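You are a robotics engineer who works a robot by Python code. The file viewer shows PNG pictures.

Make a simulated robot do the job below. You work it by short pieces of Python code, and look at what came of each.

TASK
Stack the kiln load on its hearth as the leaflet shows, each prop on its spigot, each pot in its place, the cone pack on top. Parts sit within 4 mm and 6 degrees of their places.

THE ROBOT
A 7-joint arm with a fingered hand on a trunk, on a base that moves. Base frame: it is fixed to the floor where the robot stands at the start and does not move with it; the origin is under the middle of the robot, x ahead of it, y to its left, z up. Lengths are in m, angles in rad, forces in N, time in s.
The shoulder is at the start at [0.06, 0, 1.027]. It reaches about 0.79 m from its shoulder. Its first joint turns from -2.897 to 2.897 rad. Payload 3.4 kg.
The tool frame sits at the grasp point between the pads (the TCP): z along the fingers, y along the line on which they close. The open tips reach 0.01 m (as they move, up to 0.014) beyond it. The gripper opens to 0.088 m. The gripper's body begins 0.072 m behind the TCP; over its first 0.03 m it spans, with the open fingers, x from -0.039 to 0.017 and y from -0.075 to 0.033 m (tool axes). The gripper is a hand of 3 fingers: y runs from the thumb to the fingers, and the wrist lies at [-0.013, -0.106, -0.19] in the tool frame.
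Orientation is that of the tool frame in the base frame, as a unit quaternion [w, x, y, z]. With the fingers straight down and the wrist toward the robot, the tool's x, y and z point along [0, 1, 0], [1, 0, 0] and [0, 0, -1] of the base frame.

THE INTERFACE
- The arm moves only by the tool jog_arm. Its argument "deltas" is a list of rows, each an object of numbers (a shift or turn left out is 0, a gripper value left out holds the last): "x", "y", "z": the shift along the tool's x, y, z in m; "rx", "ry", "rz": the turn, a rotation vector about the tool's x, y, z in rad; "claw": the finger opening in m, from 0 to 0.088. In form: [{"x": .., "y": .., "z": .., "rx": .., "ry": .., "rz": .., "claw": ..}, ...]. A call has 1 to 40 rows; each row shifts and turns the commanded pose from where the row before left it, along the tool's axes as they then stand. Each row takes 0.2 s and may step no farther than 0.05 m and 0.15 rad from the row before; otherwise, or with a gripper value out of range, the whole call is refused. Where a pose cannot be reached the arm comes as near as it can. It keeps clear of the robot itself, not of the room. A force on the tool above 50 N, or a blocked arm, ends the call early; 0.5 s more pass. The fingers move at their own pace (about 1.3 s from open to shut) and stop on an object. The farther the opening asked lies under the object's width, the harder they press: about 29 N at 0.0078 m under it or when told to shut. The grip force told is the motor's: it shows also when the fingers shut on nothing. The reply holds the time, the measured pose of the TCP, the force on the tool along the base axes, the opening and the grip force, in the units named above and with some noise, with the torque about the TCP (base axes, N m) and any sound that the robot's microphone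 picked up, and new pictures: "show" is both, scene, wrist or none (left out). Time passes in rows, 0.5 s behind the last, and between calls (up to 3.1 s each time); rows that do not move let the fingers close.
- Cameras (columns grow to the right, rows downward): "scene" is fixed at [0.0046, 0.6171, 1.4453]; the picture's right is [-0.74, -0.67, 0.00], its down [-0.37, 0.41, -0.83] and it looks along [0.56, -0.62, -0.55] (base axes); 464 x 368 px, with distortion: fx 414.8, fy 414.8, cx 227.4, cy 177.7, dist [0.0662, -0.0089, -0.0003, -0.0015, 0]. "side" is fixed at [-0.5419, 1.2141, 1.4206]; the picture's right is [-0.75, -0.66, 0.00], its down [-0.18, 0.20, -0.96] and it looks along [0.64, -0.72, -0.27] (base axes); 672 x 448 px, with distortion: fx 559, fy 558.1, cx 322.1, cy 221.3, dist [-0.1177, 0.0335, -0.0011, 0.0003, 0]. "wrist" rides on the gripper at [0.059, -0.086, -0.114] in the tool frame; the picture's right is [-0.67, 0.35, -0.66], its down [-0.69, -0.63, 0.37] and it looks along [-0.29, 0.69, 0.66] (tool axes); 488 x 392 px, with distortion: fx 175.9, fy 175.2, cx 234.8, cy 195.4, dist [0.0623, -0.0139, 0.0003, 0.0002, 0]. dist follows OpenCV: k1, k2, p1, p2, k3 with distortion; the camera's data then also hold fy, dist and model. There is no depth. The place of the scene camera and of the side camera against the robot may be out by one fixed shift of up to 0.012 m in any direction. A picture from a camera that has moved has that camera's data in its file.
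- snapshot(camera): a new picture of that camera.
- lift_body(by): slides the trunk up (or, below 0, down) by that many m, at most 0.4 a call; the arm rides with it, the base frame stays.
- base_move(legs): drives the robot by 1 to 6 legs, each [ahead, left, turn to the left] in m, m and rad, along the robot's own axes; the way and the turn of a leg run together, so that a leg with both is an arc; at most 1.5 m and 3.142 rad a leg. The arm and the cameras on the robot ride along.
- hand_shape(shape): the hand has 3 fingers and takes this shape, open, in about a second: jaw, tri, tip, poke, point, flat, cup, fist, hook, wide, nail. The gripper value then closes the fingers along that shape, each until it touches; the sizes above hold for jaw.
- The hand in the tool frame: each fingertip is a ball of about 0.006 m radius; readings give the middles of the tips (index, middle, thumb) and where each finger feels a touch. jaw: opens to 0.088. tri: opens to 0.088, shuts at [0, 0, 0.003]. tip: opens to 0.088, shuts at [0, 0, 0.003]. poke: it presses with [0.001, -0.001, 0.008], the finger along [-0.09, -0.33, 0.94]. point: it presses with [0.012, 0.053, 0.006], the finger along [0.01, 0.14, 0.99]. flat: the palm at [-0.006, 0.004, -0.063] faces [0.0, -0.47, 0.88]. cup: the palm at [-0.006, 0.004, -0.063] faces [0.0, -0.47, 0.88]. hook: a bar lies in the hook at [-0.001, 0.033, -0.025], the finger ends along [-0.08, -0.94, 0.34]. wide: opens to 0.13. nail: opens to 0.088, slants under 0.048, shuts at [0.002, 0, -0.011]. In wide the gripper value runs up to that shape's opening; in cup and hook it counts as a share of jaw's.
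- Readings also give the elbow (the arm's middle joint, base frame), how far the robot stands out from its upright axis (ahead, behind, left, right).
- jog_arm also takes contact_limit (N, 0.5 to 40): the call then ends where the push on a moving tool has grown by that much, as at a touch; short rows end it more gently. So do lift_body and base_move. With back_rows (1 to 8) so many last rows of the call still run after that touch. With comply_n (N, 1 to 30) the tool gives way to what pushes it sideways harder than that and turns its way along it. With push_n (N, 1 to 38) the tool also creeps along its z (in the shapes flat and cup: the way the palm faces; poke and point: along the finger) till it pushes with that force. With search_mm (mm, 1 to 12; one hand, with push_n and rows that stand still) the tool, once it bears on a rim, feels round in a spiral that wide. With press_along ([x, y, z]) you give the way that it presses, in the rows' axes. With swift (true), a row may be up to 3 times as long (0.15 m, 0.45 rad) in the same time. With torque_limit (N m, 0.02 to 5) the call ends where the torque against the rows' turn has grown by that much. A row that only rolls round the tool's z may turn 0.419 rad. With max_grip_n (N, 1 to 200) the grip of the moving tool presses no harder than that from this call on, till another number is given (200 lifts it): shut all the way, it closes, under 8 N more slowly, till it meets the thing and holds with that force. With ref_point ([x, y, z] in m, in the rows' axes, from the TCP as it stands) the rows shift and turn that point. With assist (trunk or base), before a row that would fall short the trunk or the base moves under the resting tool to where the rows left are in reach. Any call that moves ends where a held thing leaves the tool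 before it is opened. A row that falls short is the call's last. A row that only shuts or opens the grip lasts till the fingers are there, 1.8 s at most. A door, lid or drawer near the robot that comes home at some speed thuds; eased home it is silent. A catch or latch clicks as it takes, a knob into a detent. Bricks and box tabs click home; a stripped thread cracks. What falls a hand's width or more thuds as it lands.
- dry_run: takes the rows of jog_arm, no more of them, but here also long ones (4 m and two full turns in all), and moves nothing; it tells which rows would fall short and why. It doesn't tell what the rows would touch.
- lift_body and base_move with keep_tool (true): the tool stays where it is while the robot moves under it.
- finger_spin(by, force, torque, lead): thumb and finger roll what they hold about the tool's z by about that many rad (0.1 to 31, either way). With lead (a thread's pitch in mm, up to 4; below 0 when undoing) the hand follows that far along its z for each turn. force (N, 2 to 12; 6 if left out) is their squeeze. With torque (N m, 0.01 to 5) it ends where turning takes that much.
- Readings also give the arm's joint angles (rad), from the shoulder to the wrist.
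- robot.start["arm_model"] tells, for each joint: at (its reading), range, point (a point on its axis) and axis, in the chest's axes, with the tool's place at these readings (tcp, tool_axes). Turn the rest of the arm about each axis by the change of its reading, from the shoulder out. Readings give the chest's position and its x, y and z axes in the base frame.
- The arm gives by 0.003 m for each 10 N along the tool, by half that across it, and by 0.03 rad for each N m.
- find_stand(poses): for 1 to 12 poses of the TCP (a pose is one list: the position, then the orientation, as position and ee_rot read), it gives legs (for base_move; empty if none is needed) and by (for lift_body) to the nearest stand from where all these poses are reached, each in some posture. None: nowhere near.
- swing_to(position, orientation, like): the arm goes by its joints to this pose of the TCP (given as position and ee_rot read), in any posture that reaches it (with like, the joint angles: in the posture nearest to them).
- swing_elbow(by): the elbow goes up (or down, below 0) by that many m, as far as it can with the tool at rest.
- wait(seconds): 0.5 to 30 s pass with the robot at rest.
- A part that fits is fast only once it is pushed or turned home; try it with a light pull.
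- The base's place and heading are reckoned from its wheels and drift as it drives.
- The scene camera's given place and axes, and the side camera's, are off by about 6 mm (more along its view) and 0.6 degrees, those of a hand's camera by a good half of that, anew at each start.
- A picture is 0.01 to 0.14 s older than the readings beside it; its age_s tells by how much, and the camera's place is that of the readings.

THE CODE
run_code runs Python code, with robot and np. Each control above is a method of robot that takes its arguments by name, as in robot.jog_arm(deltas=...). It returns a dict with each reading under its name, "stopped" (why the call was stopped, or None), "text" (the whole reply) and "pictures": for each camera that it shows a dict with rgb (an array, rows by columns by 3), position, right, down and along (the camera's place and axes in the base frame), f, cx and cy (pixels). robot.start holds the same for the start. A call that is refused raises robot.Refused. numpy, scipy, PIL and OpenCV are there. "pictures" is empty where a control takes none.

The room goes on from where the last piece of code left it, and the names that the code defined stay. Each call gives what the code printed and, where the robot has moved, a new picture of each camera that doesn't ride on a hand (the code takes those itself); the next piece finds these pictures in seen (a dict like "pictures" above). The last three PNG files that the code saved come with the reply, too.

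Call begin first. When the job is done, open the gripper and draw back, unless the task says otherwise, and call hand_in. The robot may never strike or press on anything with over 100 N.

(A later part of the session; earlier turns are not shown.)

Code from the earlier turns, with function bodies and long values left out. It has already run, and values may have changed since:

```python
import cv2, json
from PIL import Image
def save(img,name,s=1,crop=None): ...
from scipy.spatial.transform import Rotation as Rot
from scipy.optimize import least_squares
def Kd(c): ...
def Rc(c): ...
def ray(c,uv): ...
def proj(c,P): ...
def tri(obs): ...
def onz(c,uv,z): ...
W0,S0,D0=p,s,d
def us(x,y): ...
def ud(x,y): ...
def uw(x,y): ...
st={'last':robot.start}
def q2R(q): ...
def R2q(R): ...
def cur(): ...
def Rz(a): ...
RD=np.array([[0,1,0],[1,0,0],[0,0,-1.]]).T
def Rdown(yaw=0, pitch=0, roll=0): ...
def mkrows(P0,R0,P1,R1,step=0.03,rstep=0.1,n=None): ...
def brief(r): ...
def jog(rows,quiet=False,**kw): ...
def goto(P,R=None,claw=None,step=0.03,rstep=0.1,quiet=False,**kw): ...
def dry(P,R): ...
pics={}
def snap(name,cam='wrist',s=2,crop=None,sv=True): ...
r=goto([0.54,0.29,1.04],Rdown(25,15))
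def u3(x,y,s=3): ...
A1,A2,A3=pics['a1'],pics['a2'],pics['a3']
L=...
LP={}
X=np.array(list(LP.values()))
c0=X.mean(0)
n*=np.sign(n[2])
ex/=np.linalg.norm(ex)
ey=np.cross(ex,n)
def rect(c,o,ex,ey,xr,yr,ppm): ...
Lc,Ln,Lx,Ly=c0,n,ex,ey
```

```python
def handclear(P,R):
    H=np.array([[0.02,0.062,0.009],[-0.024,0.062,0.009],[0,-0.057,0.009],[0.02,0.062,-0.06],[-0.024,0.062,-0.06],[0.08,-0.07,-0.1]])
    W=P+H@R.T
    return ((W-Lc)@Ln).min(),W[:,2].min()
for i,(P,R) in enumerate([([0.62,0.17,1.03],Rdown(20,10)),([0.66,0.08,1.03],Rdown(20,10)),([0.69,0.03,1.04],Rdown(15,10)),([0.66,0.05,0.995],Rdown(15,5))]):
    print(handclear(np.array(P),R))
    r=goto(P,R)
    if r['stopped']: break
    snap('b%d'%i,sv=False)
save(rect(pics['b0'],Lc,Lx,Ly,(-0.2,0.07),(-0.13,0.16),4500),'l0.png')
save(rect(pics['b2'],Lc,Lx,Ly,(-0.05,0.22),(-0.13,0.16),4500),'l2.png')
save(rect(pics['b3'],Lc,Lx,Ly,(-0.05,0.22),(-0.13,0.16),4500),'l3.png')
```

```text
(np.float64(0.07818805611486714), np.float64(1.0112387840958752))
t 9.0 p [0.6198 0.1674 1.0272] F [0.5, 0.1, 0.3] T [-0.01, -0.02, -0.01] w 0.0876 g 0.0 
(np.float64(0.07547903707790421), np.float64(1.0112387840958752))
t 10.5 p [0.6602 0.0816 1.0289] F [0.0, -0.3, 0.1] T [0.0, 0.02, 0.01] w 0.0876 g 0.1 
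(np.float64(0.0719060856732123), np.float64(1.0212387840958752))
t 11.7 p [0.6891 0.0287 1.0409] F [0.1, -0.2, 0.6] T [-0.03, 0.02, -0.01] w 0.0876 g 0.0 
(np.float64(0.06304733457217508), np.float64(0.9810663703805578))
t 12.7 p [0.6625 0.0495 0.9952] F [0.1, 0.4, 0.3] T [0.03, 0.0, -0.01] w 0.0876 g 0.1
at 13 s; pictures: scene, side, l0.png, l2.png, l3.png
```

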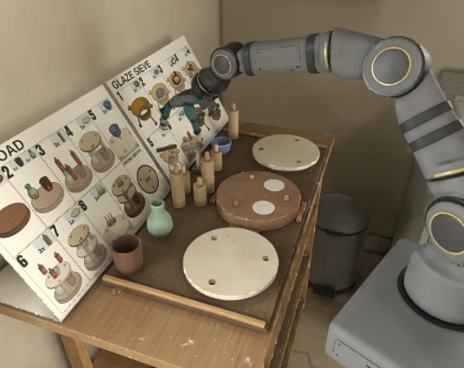

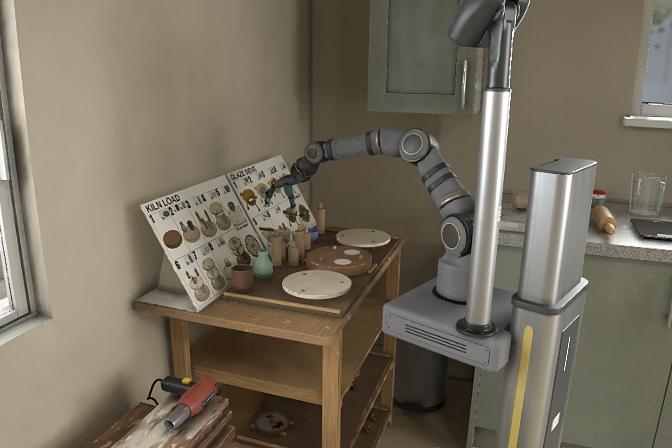

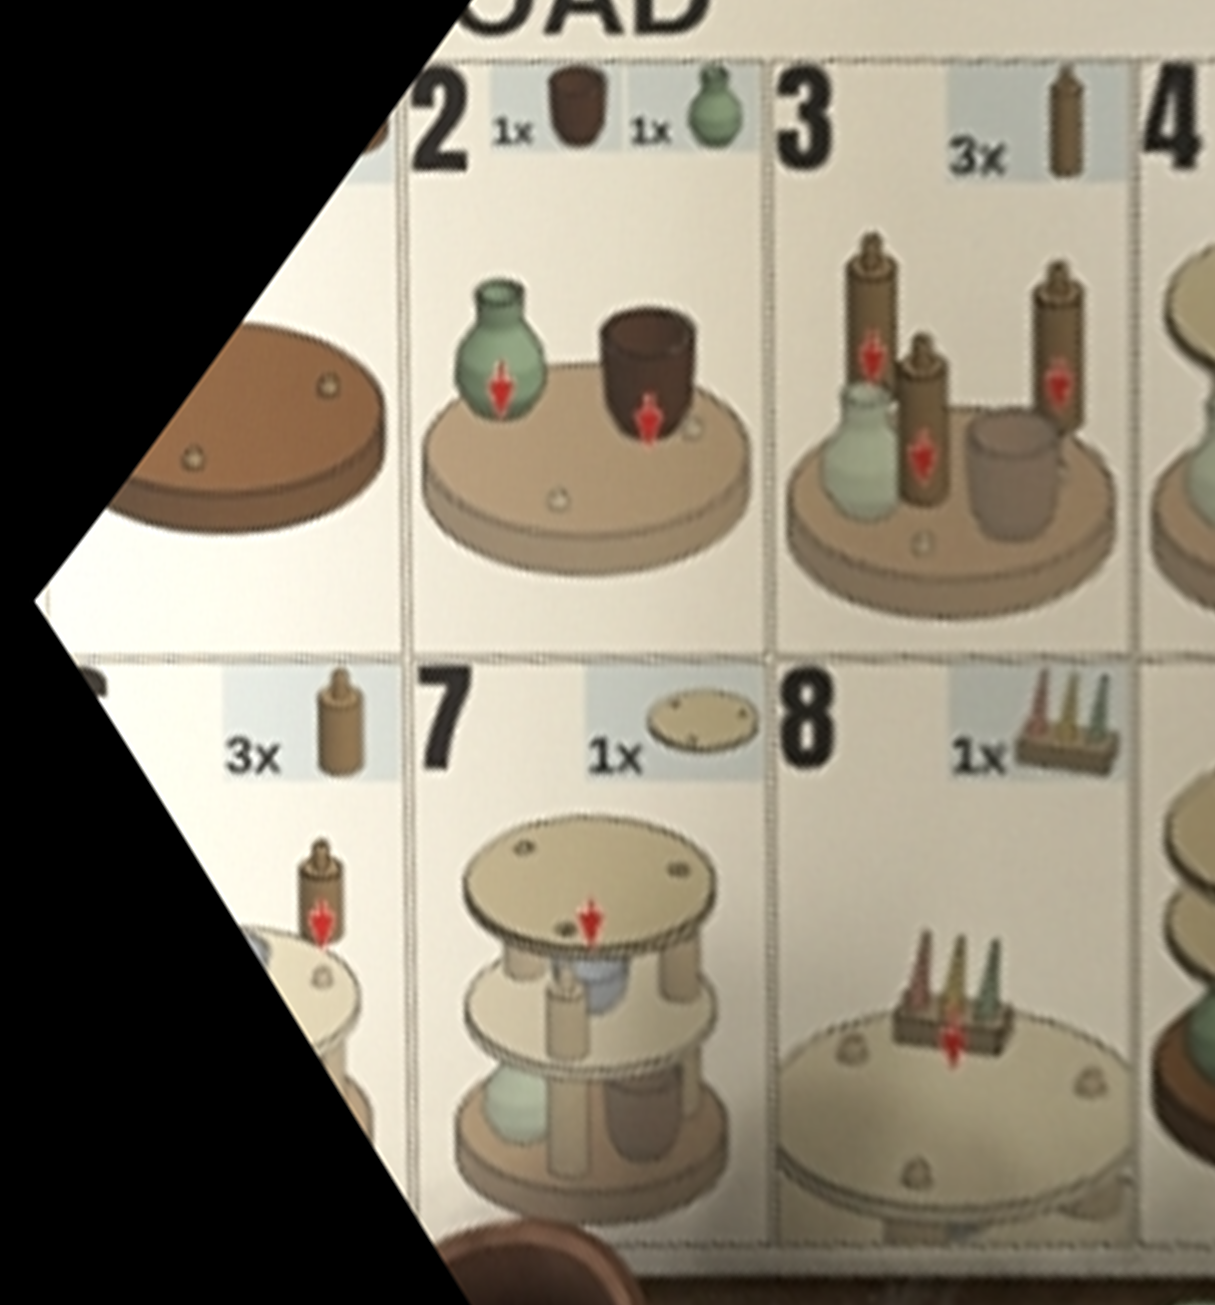

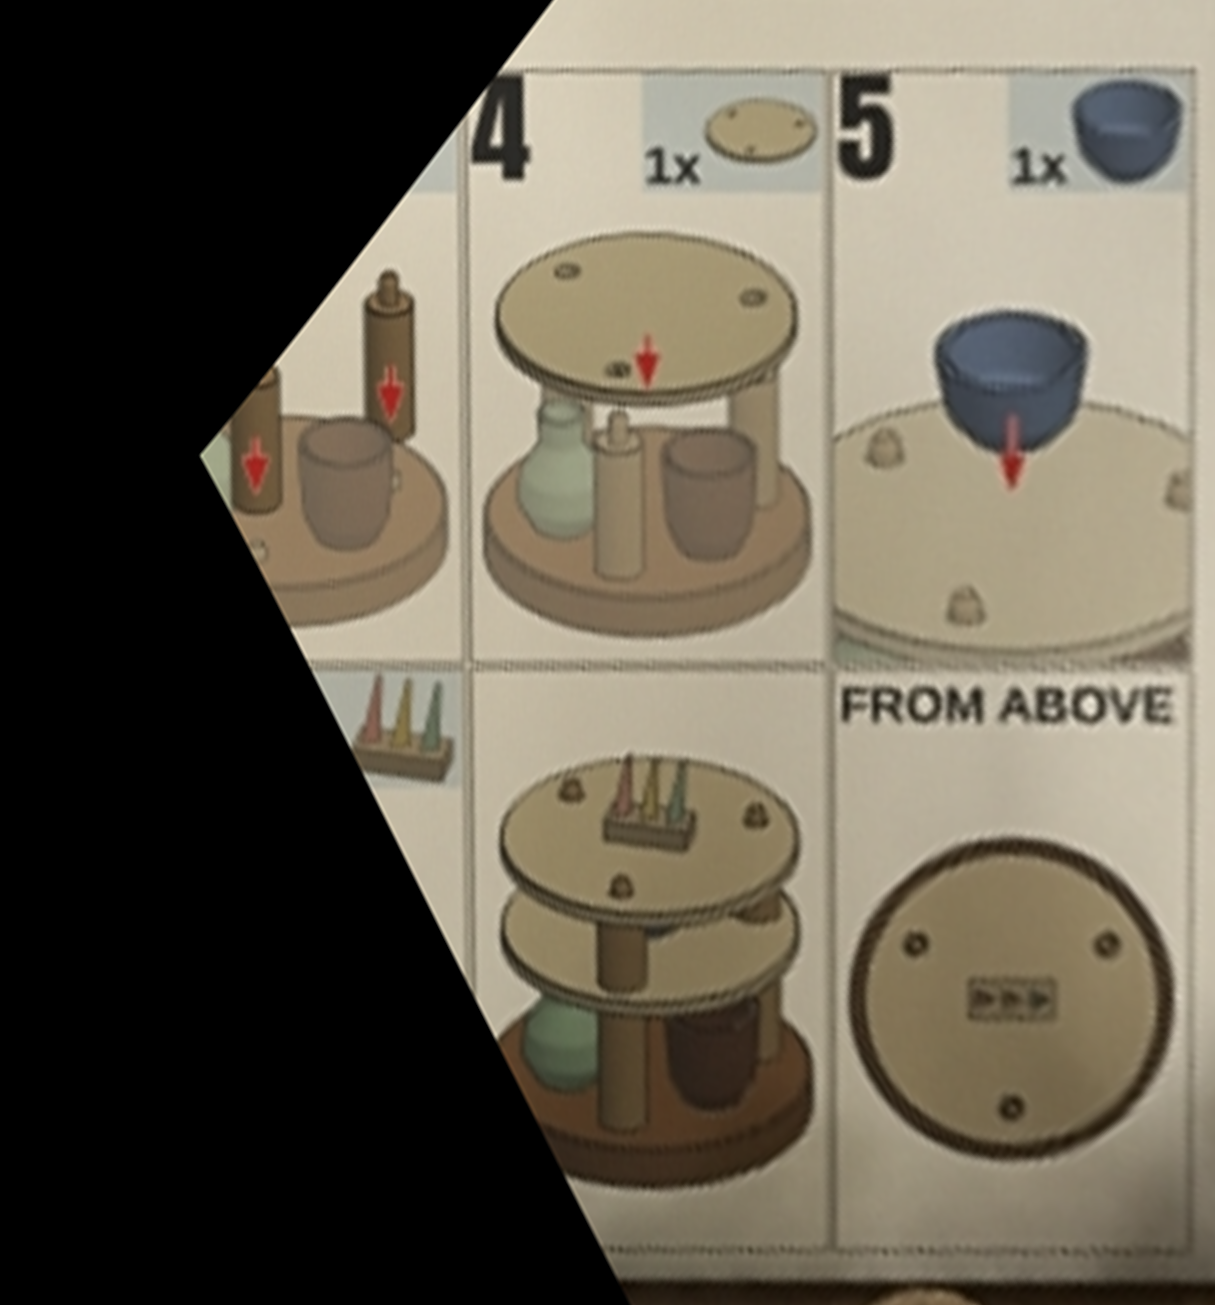

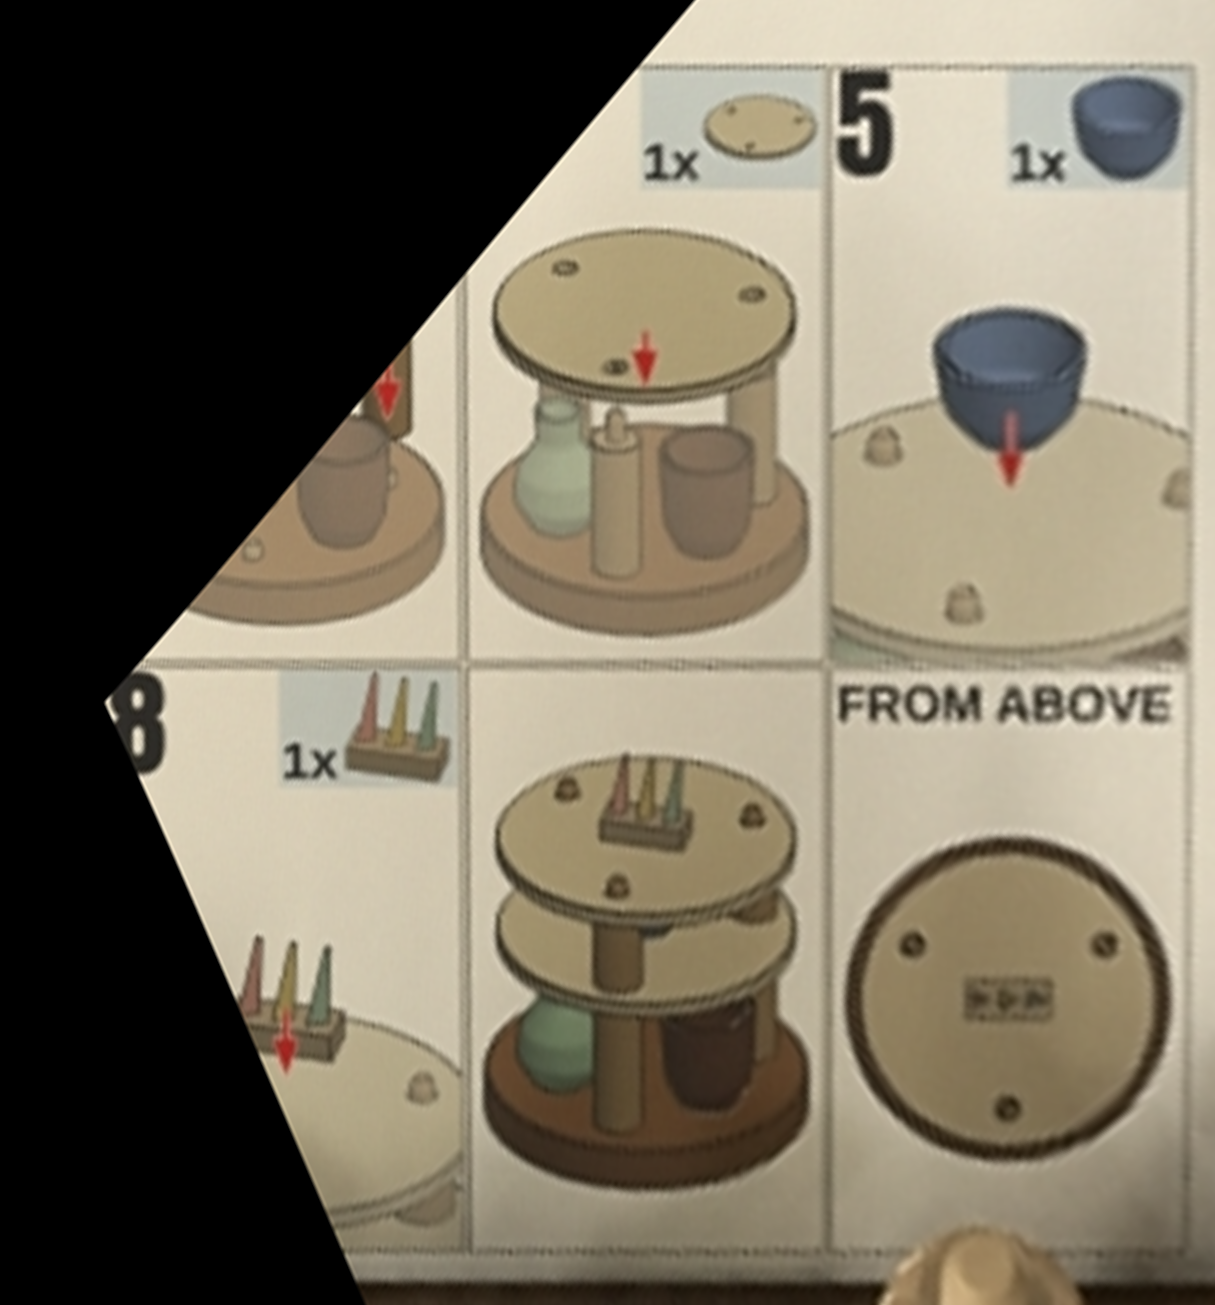

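```python
views=[([0.62,-0.08,1.02],Rdown(10,0)),([0.64,-0.18,1.03],Rdown(10,0)),([0.60,-0.27,1.02],Rdown(0,-15)),([0.52,-0.15,1.0],Rdown(0,-15)),([0.46,-0.12,0.98],Rdown(25,0)),
([0.46,-0.08,0.99],Rdown(-30,-10)),([0.48,0.02,1.0],Rdown(-50,-20)),([0.42,0.08,0.99],Rdown(0,-15)),([0.52,0.12,1.0],Rdown(10,-15)),([0.50,0.04,1.02],Rdown(45,0))]
for i,(P,R) in enumerate(views):
    r=goto(P,R)
    if r['stopped']: break
    snap('c%d'%i,sv=False)
def sheet(names,fn,s=1.5,cols=2):
    ims=[cv2.resize(pics[n]['rgb'],None,fx=s,fy=s,interpolation=cv2.INTER_CUBIC) for n in names]
    while len(ims)%cols: ims.append(ims[0]*0)
    Image.fromarray(np.vstack([np.hstack(ims[i:i+cols]) for i in range(0,len(ims),cols)])).save(fn)
sheet(['c0','c1','c2','c3'],'s1.png');sheet(['c4','c5','c6','c7'],'s2.png');sheet(['c8','c9'],'s3.png')
```

```text
t 14.3 p [ 0.6185 -0.0777  1.0211] F [0.4, 0.0, 0.2] T [0.01, 0.02, -0.01] w 0.0876 g 0.1 
t 16.3 p [ 0.6422 -0.1811  1.0299] F [0.4, 0.4, 0.0] T [-0.02, 0.0, -0.01] w 0.0876 g 0.0 
t 17.5 p [ 0.6154 -0.2288  1.0226] F [-0.7, -0.5, -0.3] T [0.01, -0.02, 0.0] w 0.0876 g 0.0 
t 19.4 p [ 0.52   -0.1501  0.9987] F [-0.2, 0.1, 0.1] T [0.02, 0.04, -0.03] w 0.0876 g 0.0 
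t 21.4 p [ 0.4604 -0.1204  0.9808] F [0.8, -0.1, 0.3] T [0.01, 0.04, -0.02] w 0.0876 g 0.0 
t 24.4 p [ 0.4598 -0.08    0.9885] F [0.3, -1.0, 0.7] T [-0.05, -0.05, 0.0] w 0.0876 g 0.1 
t 25.9 p [0.4799 0.0184 1.0008] F [-0.8, -1.1, -0.2] T [0.0, 0.01, -0.02] w 0.0876 g 0.0 
t 28.2 p [0.4224 0.0831 0.9906] F [0.6, 0.6, -0.4] T [-0.01, -0.02, 0.0] w 0.0876 g 0.0 
t 29.6 p [0.5167 0.122  1.0004] F [0.0, 0.0, 0.6] T [0.0, -0.02, 0.0] w 0.0876 g 0.1 
t 31.5 p [0.5002 0.0374 1.0209] F [0.5, -0.5, 0.0] T [0.01, -0.02, 0.0] w 0.0876 g 0.0
at 31 s; pictures: scene, side, s1.png, s2.png, s3.png
```

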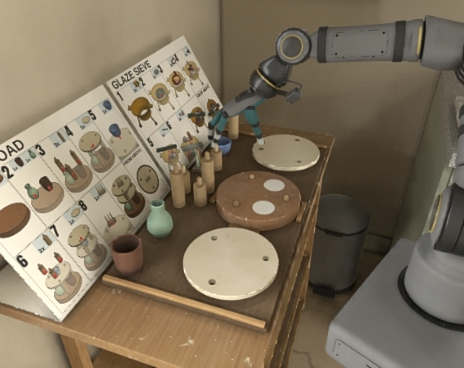

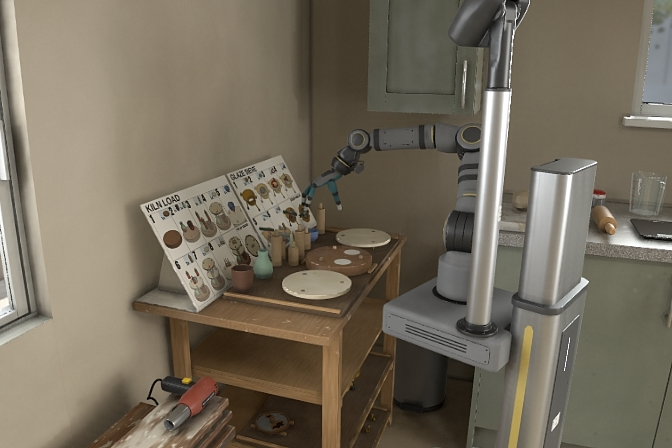

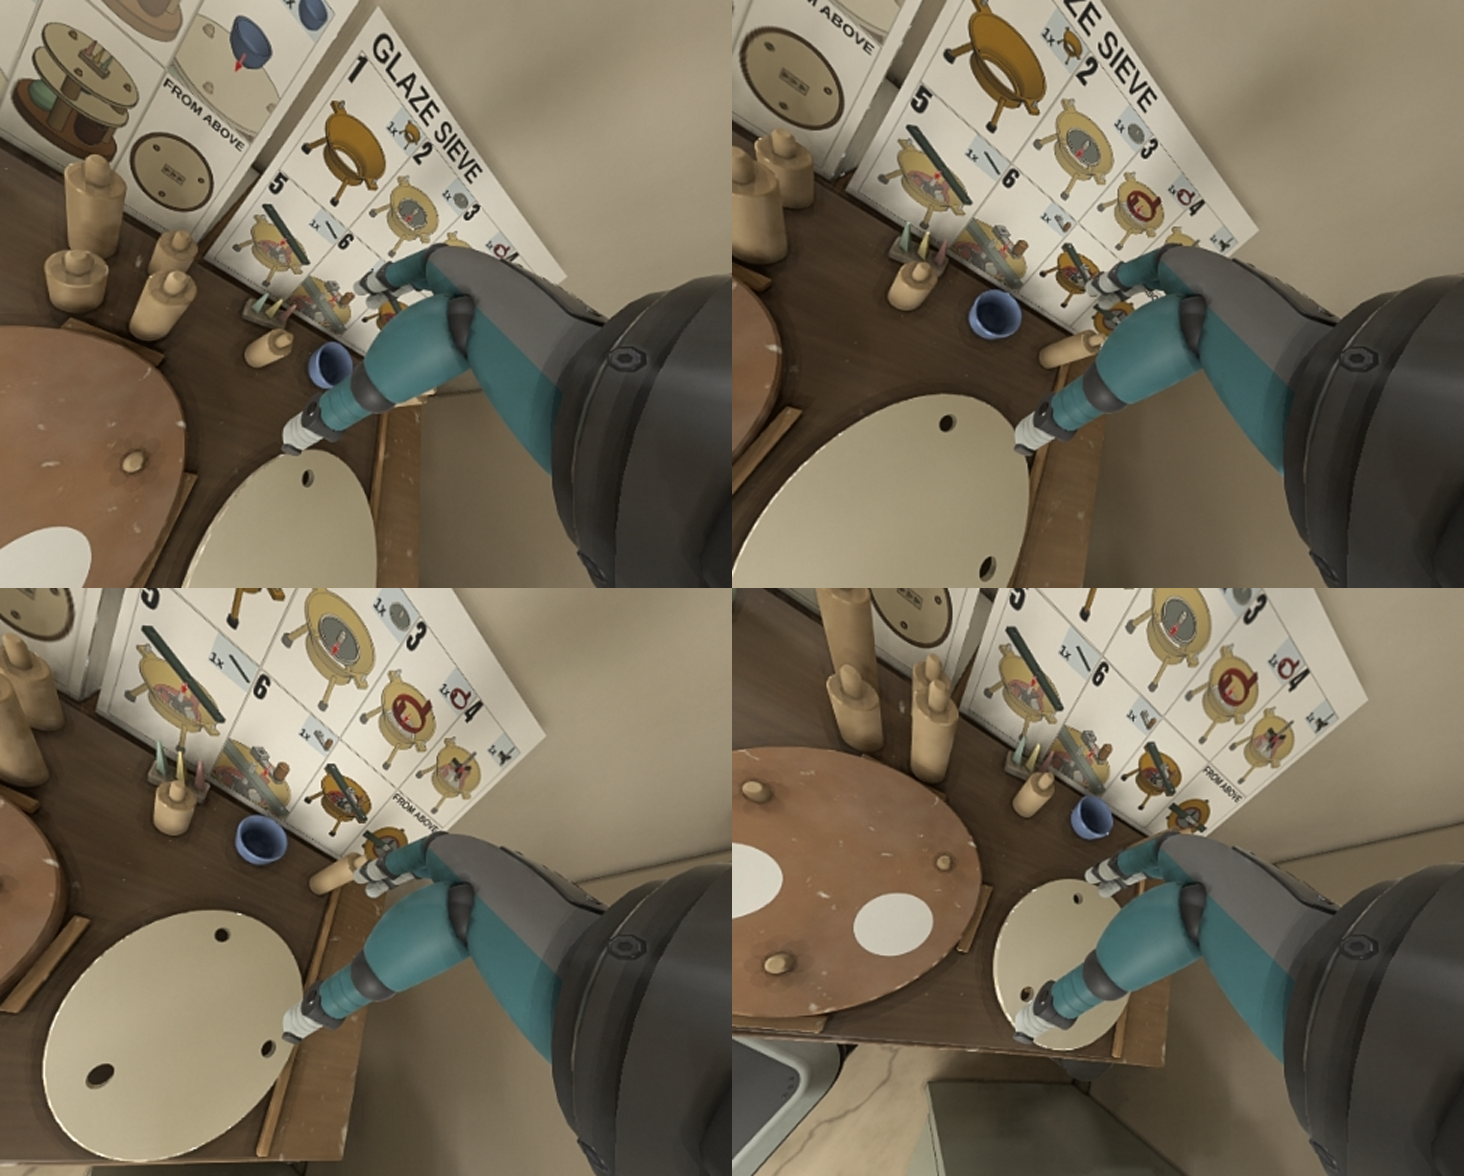

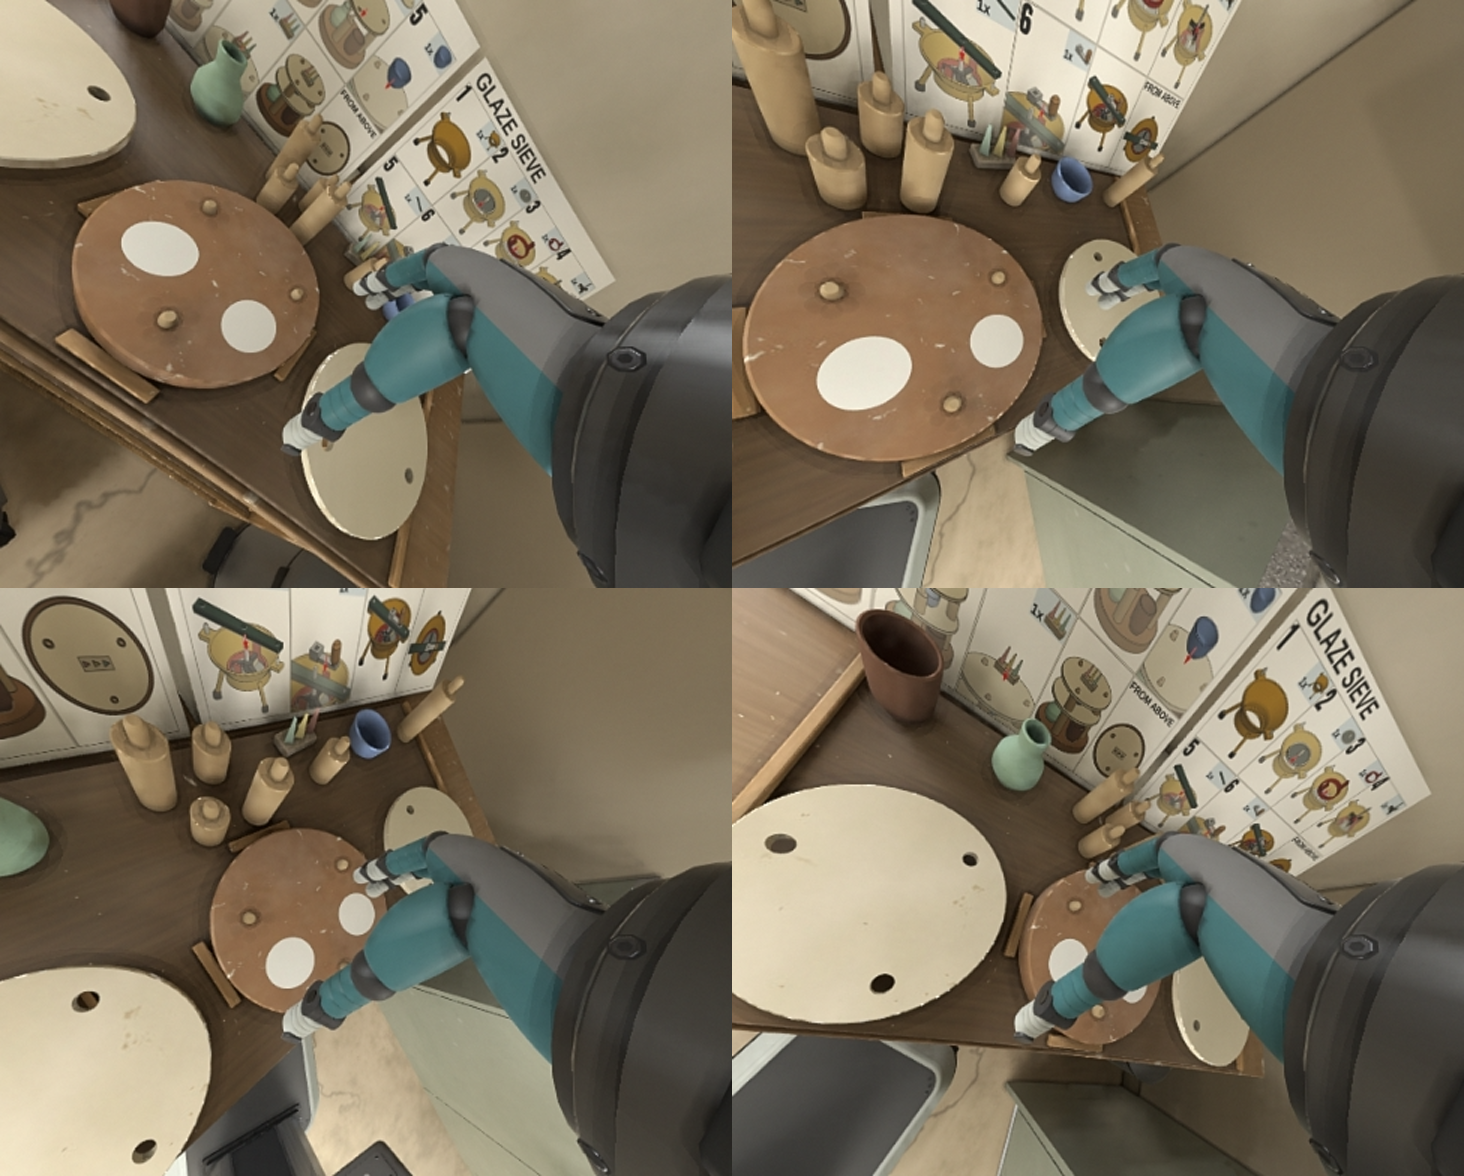

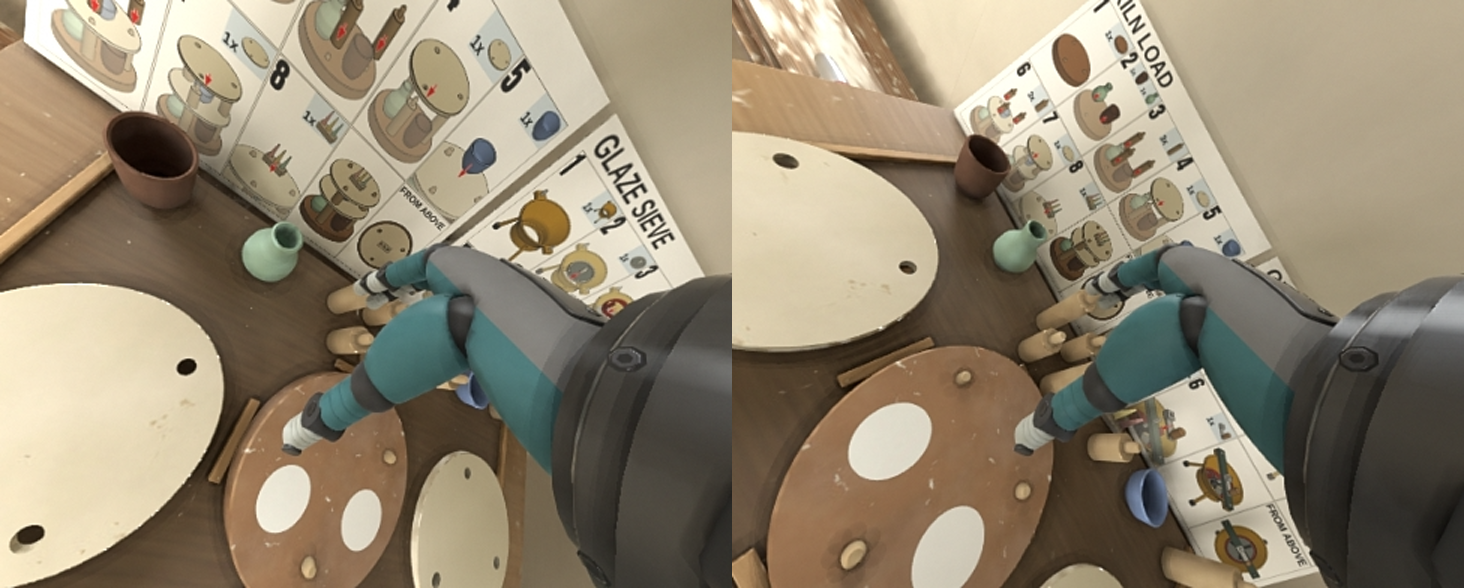

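```python
names=['a1','a2','a3','b0','b1','b2','b3']+['c%d'%i for i in range(10)]
mask=np.full((392,488),255,np.uint8)
poly=np.array([(183,292),(200,262),(232,240),(232,185),(250,170),(290,157),(340,167),(405,200),(430,183),(488,178),(488,392),(385,392),(362,315),(310,256),(265,276),(225,296),(195,308)])
cv2.fillPoly(mask,[poly],0);mask=cv2.erode(mask,np.ones((7,7),np.uint8))
sift=cv2.SIFT_create(contrastThreshold=0.02)
def feats(c):
    g=cv2.resize(cv2.cvtColor(c['rgb'],cv2.COLOR_RGB2GRAY),None,fx=2,fy=2,interpolation=cv2.INTER_CUBIC)
    k,d=sift.detectAndCompute(g,cv2.resize(mask,None,fx=2,fy=2,interpolation=cv2.INTER_NEAREST))
    return (np.array([q.pt for q in k])-0.25+.5)/2-.5,d
FE={n:feats(pics[n]) for n in names}
def rays(c,uv):
    K,D=Kd(c)
    n=cv2.undistortPointsIter(np.array(uv,float)[:,None,:],K,D,None,None,(3,50,1e-9))[:,0]
    v=np.c_[n,np.ones(len(n))];return v/np.linalg.norm(v,axis=1)[:,None]
bf=cv2.BFMatcher()
M=[]
for i,a in enumerate(names):
    for b in names[i+1:]:
        m=[x for x,y in bf.knnMatch(FE[a][1],FE[b][1],k=2) if x.distance<0.7*y.distance]
        if len(m)<5: continue
        ua=FE[a][0][[x.queryIdx for x in m]];ub=FE[b][0][[x.trainIdx for x in m]]
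        va=rays(pics[a],ua);vb=rays(pics[b],ub)
        wa=va@Rc(pics[a]).T;wb=vb@Rc(pics[b]).T;t=pics[b]['position']-pics[a]['position']
        na=np.cross(t,wa);na/=np.linalg.norm(na,axis=1)[:,None]
        e=np.abs((na*wb).sum(1))*176
        ok=e<3
        if ok.sum()>=5: M.append((a,b,va[ok],vb[ok],ua[ok],ub[ok]))
print(len(M),sum(len(m[2]) for m in M))
def camc(c,x):
    R=Rc(c);return c['position']+R@x[:3],R@Rot.from_rotvec(x[3:6]).as_matrix()
def res(x):
    out=[]
    C={n:camc(pics[n],x) for n in names}
    for a,b,va,vb,_,_ in M:
        wa=va@C[a][1].T;wb=vb@C[b][1].T;t=C[b][0]-C[a][0];t=t/np.linalg.norm(t)
        na=np.cross(t,wa);nb=np.cross(t,wb)
        out.append((na*wb).sum(1)/np.sqrt((na**2).sum(1)+(nb**2).sum(1))*176)
    return np.concatenate(out)
print('before',np.median(np.abs(res(np.zeros(6)))))
o=least_squares(res,np.zeros(6),loss='soft_l1',f_scale=0.3,x_scale=0.01)
print(o.x,np.median(np.abs(o.fun)),np.sqrt(np.diag(np.linalg.inv(o.jac.T@o.jac)))*0.3)
for n in names[:6]:
    c=pics[n];P,R=c['tool'];print(n,R.T@(c['position']-P),Rot.from_matrix(R.T@Rc(c)).as_rotvec())
```

```text
135 13804
before 0.36704939968667694
[ 0.0004 -0.0006 -0.0006 -0.0009  0.0037  0.0058] 0.20755563974628852 [0.0001 0.0001 0.0001 0.0001 0.0002 0.0001]
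a1 [ 0.0588 -0.0854 -0.1142] [-0.7256  0.8161  2.285 ]
a2 [ 0.0601 -0.0865 -0.1152] [-0.7278  0.8149  2.2818]
a3 [ 0.0593 -0.0847 -0.1139] [-0.7242  0.8173  2.2825]
b0 [ 0.0617 -0.0855 -0.1162] [-0.7242  0.8177  2.2824]
b1 [ 0.0592 -0.0862 -0.1155] [-0.7268  0.8173  2.2856]
b2 [ 0.0596 -0.0859 -0.1145] [-0.7218  0.8186  2.2832]
at 31 s; pictures: none, as the robot has not moved
```

```python
HE=o.x.copy()
def fixcam(c,x=None):
    x=HE if x is None else x
    if 'raw' not in c: c['raw']={k:np.array(c[k]) for k in('position','right','down','along')}
    p_,R=camc(c['raw'],x)
    c['position']=p_;c['right'],c['down'],c['along']=R.T
    return c
for n in names: fixcam(pics[n])
fixcam(W0);pics['w0']=W0
def snap(name,cam='wrist',s=2,crop=None,sv=True):
    c=dict(robot.snapshot(camera=cam)['pictures'][cam]); c['tool']=cur()
    if cam=='wrist': fixcam(c)
    pics[name]=c
    if sv: save(c['rgb'],name+'.png',s,crop)
    return c
from scipy.ndimage import map_coordinates, gaussian_filter1d
def circ(C,r,n=72,a0=0,a1=360):
    a=np.radians(np.linspace(a0,a1,n,endpoint=False));return np.array(C)+r*np.c_[np.cos(a),np.sin(a),0*a]
def edgepts(c,C,r,sign,w=4,n=48,chan=None,thr=8,usemask=True):
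    # sign=+1: brighter outside
    P=proj(c,circ(C,r,n));T=np.roll(P,-1,0)-np.roll(P,1,0);N=np.c_[T[:,1],-T[:,0]];N/=np.linalg.norm(N,axis=1)[:,None]
    if ((P-P.mean(0))*N).sum()<0:N=-N
    g=c['rgb'].astype(float)@(np.array(chan) if chan is not None else np.ones(3)/3)
    ts=np.arange(-w,w+.01,0.25);out=[]
    H,W=g.shape
    for p_,n_ in zip(P,N):
        q=p_+ts[:,None]*n_
        if q[:,0].min()<1 or q[:,1].min()<1 or q[:,0].max()>W-2 or q[:,1].max()>H-2: continue
        if usemask and W==488 and mask[int(p_[1]),int(p_[0])]==0: continue
        v=map_coordinates(g,[q[:,1],q[:,0]],order=1);dv=sign*gaussian_filter1d(v,2,order=1)*4
        i=dv.argmax()
        if dv[i]<thr or i in(0,len(ts)-1): continue
        dd=(dv[i-1]-dv[i+1])/(2*(dv[i-1]-2*dv[i]+dv[i+1]))
        out.append(p_+(ts[i]+dd*.25)*n_)
    return np.array(out).reshape(-1,2)
def fitcirc(ns,C,r,sign,ws=(5,3,2),fixz=False,chan=None,thr=8,n=48,minpts=12,verbose=True):
    x=np.r_[C,r]
    for w in ws:
        obs=[]
        for n_ in ns:
            c=pics[n_]
            if (x[:3]-c['position'])@c['along']<0.05: continue
            e=edgepts(c,x[:3],x[3],sign,w,n,chan,thr)
            if len(e)>=minpts: obs.append((n_,c['position'],rays(c,e)@Rc(c).T))
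        def f(y):
            z=C[2] if fixz else y[2]
            return np.concatenate([(np.linalg.norm((p_+v*((z-p_[2])/v[:,2])[:,None])[:,:2]-y[:2],axis=1)-y[3])*1000 for _,p_,v in obs]+[[(y[2]-C[2])*(1000 if fixz else 0)]])
        o=least_squares(f,x,loss='cauchy',f_scale=0.5,x_scale=0.001);x=o.x
    if verbose: print(x,'med res mm %.2f'%np.median(np.abs(o.fun)),[(a,len(v)) for a,_,v in obs])
    return x
def u15(x,y): return ((x%732+.5)/1.5-.5,(y%588+.5)/1.5-.5)
g=lambda *a: tri([(pics[n],u15(x,y)) for n,x,y in a])
print('patchL',g(('c4',160,248),('c5',864,372),('c6',289,962),('c8',283,498),('c9',890,441)))
print('patchR',g(('c4',248,326),('c5',996,341),('c6',356,914),('c8',361,520),('c3',893,924)))
print('spN',g(('c4',167,319),('c5',952,404),('c7',1097,1012),('c8',310,568),('c3',777,964),('c9',852,555)))
print('spL',g(('c4',208,205),('c5',831,290),('c6',249,918),('c7',1075,905),('c3',755,791),('c9',963,376)))
print('spR',g(('c4',296,294),('c5',998,277),('c6',342,864),('c8',390,457),('c3',943,862),('c9',1022,491),('c0',132,461)))
print('L1',g(('c4',99,93),('c6',87,1001),('c7',970,859),('c8',186,366),('c9',907,267)))
print('L2',g(('c6',145,1151),('c7',882,983),('c8',30,534)))
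print('L3',g(('c7',780,843),('c9',786,160)))
print('R1',g(('c0',308,478),('c1',947,423),('c2',222,934),('c3',1078,898),('c5',1099,257),('c8',467,474)))
print('R2',g(('c1',988,568),('c2',268,1048),('c4',408,475)))
print('R3',g(('c2',100,1075),('c3',1026,994),('c7',1196,1025),('c8',436,580)))
```

```text
patchL (array([0.4413, 0.011 , 0.8612]), [[-0.4, -0.4], [2.0, 0.8], [1.4, 0.0], [-0.1, -1.5], [0.6, -2.2]])
patchR (array([ 0.4753, -0.0756,  0.8626]), [[-0.3, -0.8], [0.4, 0.6], [0.7, 0.2], [-0.5, -1.1], [0.8, -0.2]])
spN (array([ 0.4207, -0.0481,  0.8676]), [[-1.0, -0.5], [0.4, 0.5], [0.9, -0.2], [-0.7, -0.3], [1.8, -0.5], [-0.5, 0.0]])
spL (array([0.4939, 0.0453, 0.8671]), [[0.1, -0.3], [-0.8, 0.8], [0.6, -0.2], [-0.3, -0.1], [0.7, -0.5], [-0.1, 0.3]])
spR (array([ 0.5375, -0.0646,  0.8671]), [[0.4, -0.7], [-0.2, 0.6], [0.4, 0.1], [-0.7, -0.6], [0.7, -0.0], [0.2, -0.6], [0.0, 1.5]])
L1 (array([0.4559, 0.1578, 0.8611]), [[-1.6, -0.8], [1.0, -0.8], [0.0, -0.4], [0.4, -0.1], [0.2, -0.0]])
L2 (array([0.3411, 0.1342, 0.8638]), [[0.5, -1.1], [-0.1, -0.8], [-1.6, 1.7]])
L3 (array([0.3773, 0.2451, 0.8629]), [[0.3, -0.4], [-0.5, -0.0]])
R1 (array([ 0.6086, -0.1929,  0.8652]), [[-0.3, 1.2], [-0.0, 1.2], [-0.1, -0.3], [-0.0, -0.0], [-0.5, -0.2], [0.5, -0.7]])
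R2 (array([ 0.5634, -0.3015,  0.8617]), [[-0.2, 1.1], [0.1, -1.1], [0.1, 0.3]])
R3 (array([ 0.4921, -0.2071,  0.8633]), [[-0.5, -0.1], [0.4, -0.2], [0.2, 0.5], [-0.3, -0.6]])
at 31 s; pictures: none, as the robot has not moved
```

```python
cs=['w0','a1']+['c%d'%i for i in range(10)]
G={}
G['pL']=fitcirc(cs,[0.4413,0.011,0.8612],0.023,-1,chan=[0,0.3,0.7])
G['pR']=fitcirc(cs,[0.4753,-0.0756,0.8626],0.023,-1,chan=[0,0.3,0.7])
for k,C in {'L1':[0.4559,0.1578,0.8625],'L2':[0.3411,0.1342,0.8638],'L3':[0.3773,0.2451,0.8629],'R1':[0.6086,-0.1929,0.8632],'R2':[0.5634,-0.3015,0.8617],'R3':[0.4921,-0.2071,0.8633]}.items():
    print(k,end=' ');G[k]=fitcirc(cs,C,0.006,1,ws=(2,2),n=24,minpts=10)
for k in 'LR':
    C=np.mean([G[k+i][:3] for i in '123'],0);print(C,[np.linalg.norm(G[k+i][:2]-C[:2]) for i in '123'],[np.degrees(np.arctan2(*(G[k+i][:2]-C[:2])[::-1])) for i in '123'])
    G[k]=fitcirc(cs,C,0.092,-1,ws=(6,3,2),n=90)
def top(c,C,z,half=0.12,ppm=2500):
    return rect(c,np.array([C[0],C[1],z]),np.array([0,-1.,0]),np.array([-1.,0,0]),(-half,half),(-half,half),ppm)
H0=[0.484,-0.0225]
save(np.vstack([np.hstack([top(pics[n],H0,0.862) for n in ('a1','c4')]),np.hstack([top(pics[n],H0,0.862) for n in ('c5','c9')])]),'t.png')
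```

```text
[0.4423 0.0107 0.864  0.025 ] med res mm 0.36 [('w0', 48), ('a1', 48), ('c3', 21), ('c4', 48), ('c5', 48), ('c6', 38), ('c7', 14), ('c8', 43), ('c9', 48)]
[ 0.4766 -0.076   0.8644  0.025 ] med res mm 0.34 [('w0', 48), ('a1', 48), ('c0', 18), ('c3', 48), ('c4', 48), ('c5', 48), ('c8', 48), ('c9', 35)]
L1 [0.456  0.1576 0.8614 0.0068] med res mm 0.40 [('a1', 21), ('c4', 24), ('c6', 24), ('c7', 24), ('c8', 24), ('c9', 24)]
L2 [0.341  0.134  0.8654 0.0068] med res mm 0.31 [('c6', 24), ('c7', 24), ('c8', 24)]
L3 [0.3772 0.245  0.8623 0.007 ] med res mm 0.17 [('c7', 24), ('c9', 24)]
R1 [ 0.6087 -0.1926  0.8639  0.0062] med res mm 0.68 [('w0', 24), ('c0', 24), ('c1', 24), ('c2', 24), ('c3', 10), ('c5', 11), ('c6', 24), ('c8', 24)]
R2 [ 0.5613 -0.2991  0.8652  0.0066] med res mm 0.35 [('w0', 24), ('c1', 21), ('c2', 24), ('c4', 24), ('c8', 24)]
R3 [ 0.4922 -0.2063  0.864   0.0065] med res mm 0.47 [('w0', 24), ('c2', 24), ('c7', 24), ('c8', 17)]
[0.3914 0.1789 0.863 ] [np.float64(0.06800605864554489), np.float64(0.06747867914629789), np.float64(0.06764928974778371)] [np.float64(-18.21004078942519), np.float64(-138.30243065617407), np.float64(102.13077102789107)]
[0.391  0.1788 0.8612 0.092 ] med res mm 0.34 [('w0', 13), ('a1', 28), ('c4', 35), ('c6', 37), ('c7', 72), ('c8', 52), ('c9', 56)]
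[ 0.5541 -0.2326  0.8644] [np.float64(0.06773436558272006), np.float64(0.06683116698610155), np.float64(0.06723124280731309)] [np.float64(36.24690714063905), np.float64(-83.80822531732062), np.float64(156.88614115803)]
[ 0.5551 -0.2344  0.8595  0.0938] med res mm 1.06 [('w0', 81), ('a1', 42), ('c0', 35), ('c1', 45), ('c2', 78), ('c3', 46), ('c4', 52), ('c5', 35), ('c6', 37), ('c7', 35), ('c8', 60), ('c9', 15)]
at 31 s; pictures: t.png
```

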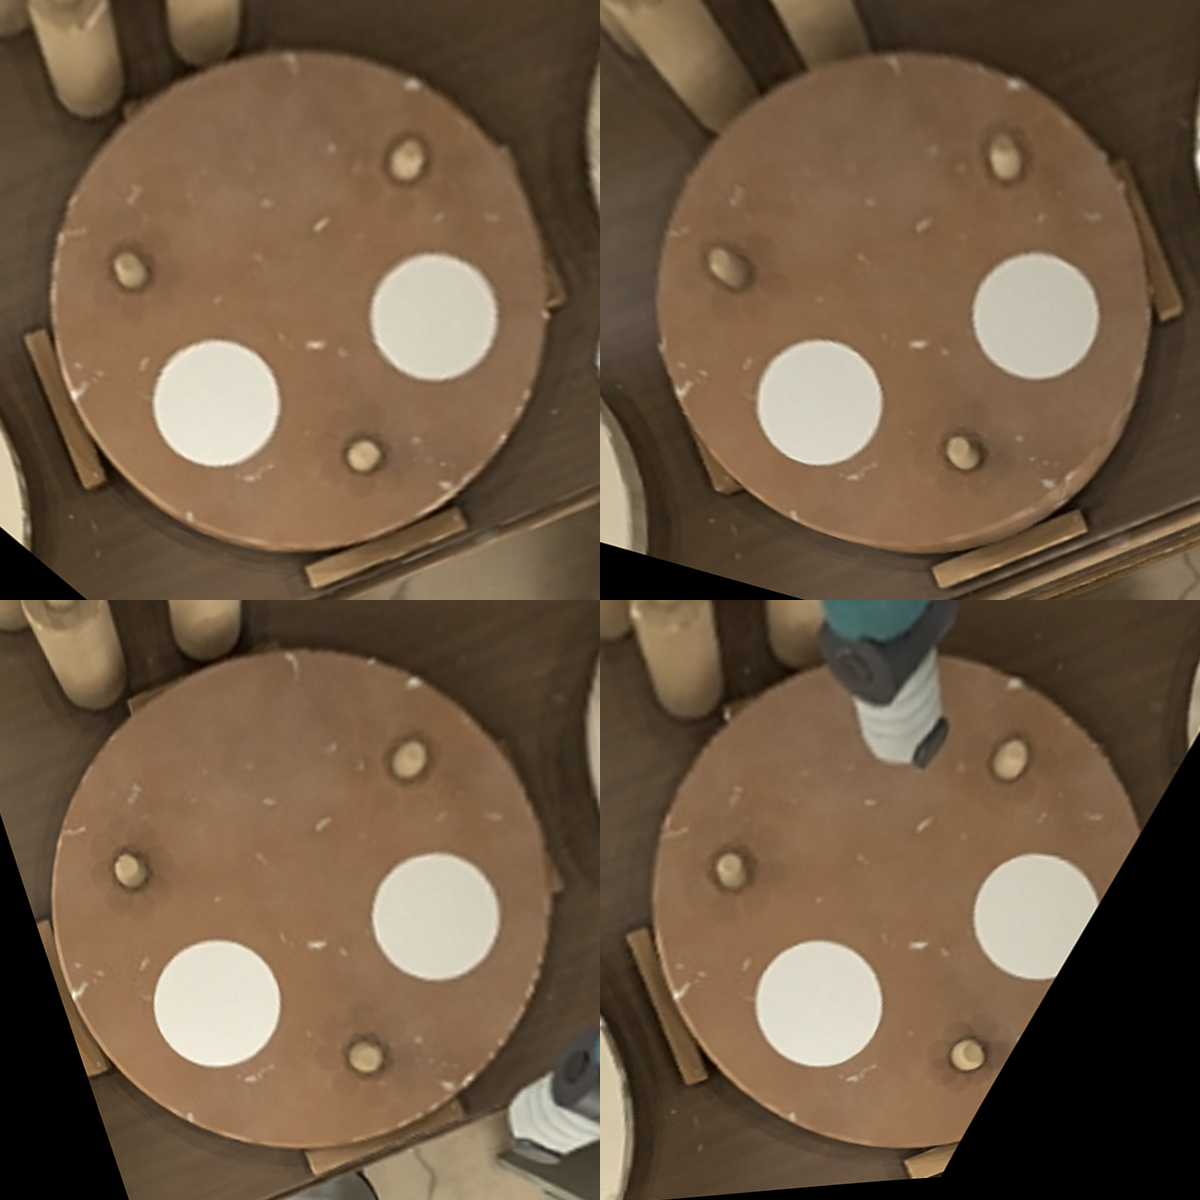

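```python
def crops(items,fn,cols=2):
    ims=[]
    for n,x0,y0,w,h,s in items:
        im=np.zeros((h,w,3),np.uint8);src=pics[n]['rgb'][y0:y0+h,x0:x0+w];im[:src.shape[0],:src.shape[1]]=src
        ims.append(cv2.resize(im,None,fx=s,fy=s,interpolation=cv2.INTER_CUBIC))
    while len(ims)%cols: ims.append(ims[0]*0)
    Image.fromarray(np.vstack([np.hstack(ims[i:i+cols]) for i in range(0,len(ims),cols)])).save(fn)
save(pics['c5']['rgb'],'k1.png',5,(0,0,300,160))
save(pics['c6']['rgb'],'k2.png',5,(50,40,330,200))
save(pics['c0']['rgb'],'k3.png',5,(10,90,270,280))
```

```text
at 31 s; pictures: k1.png, k2.png, k3.png
```

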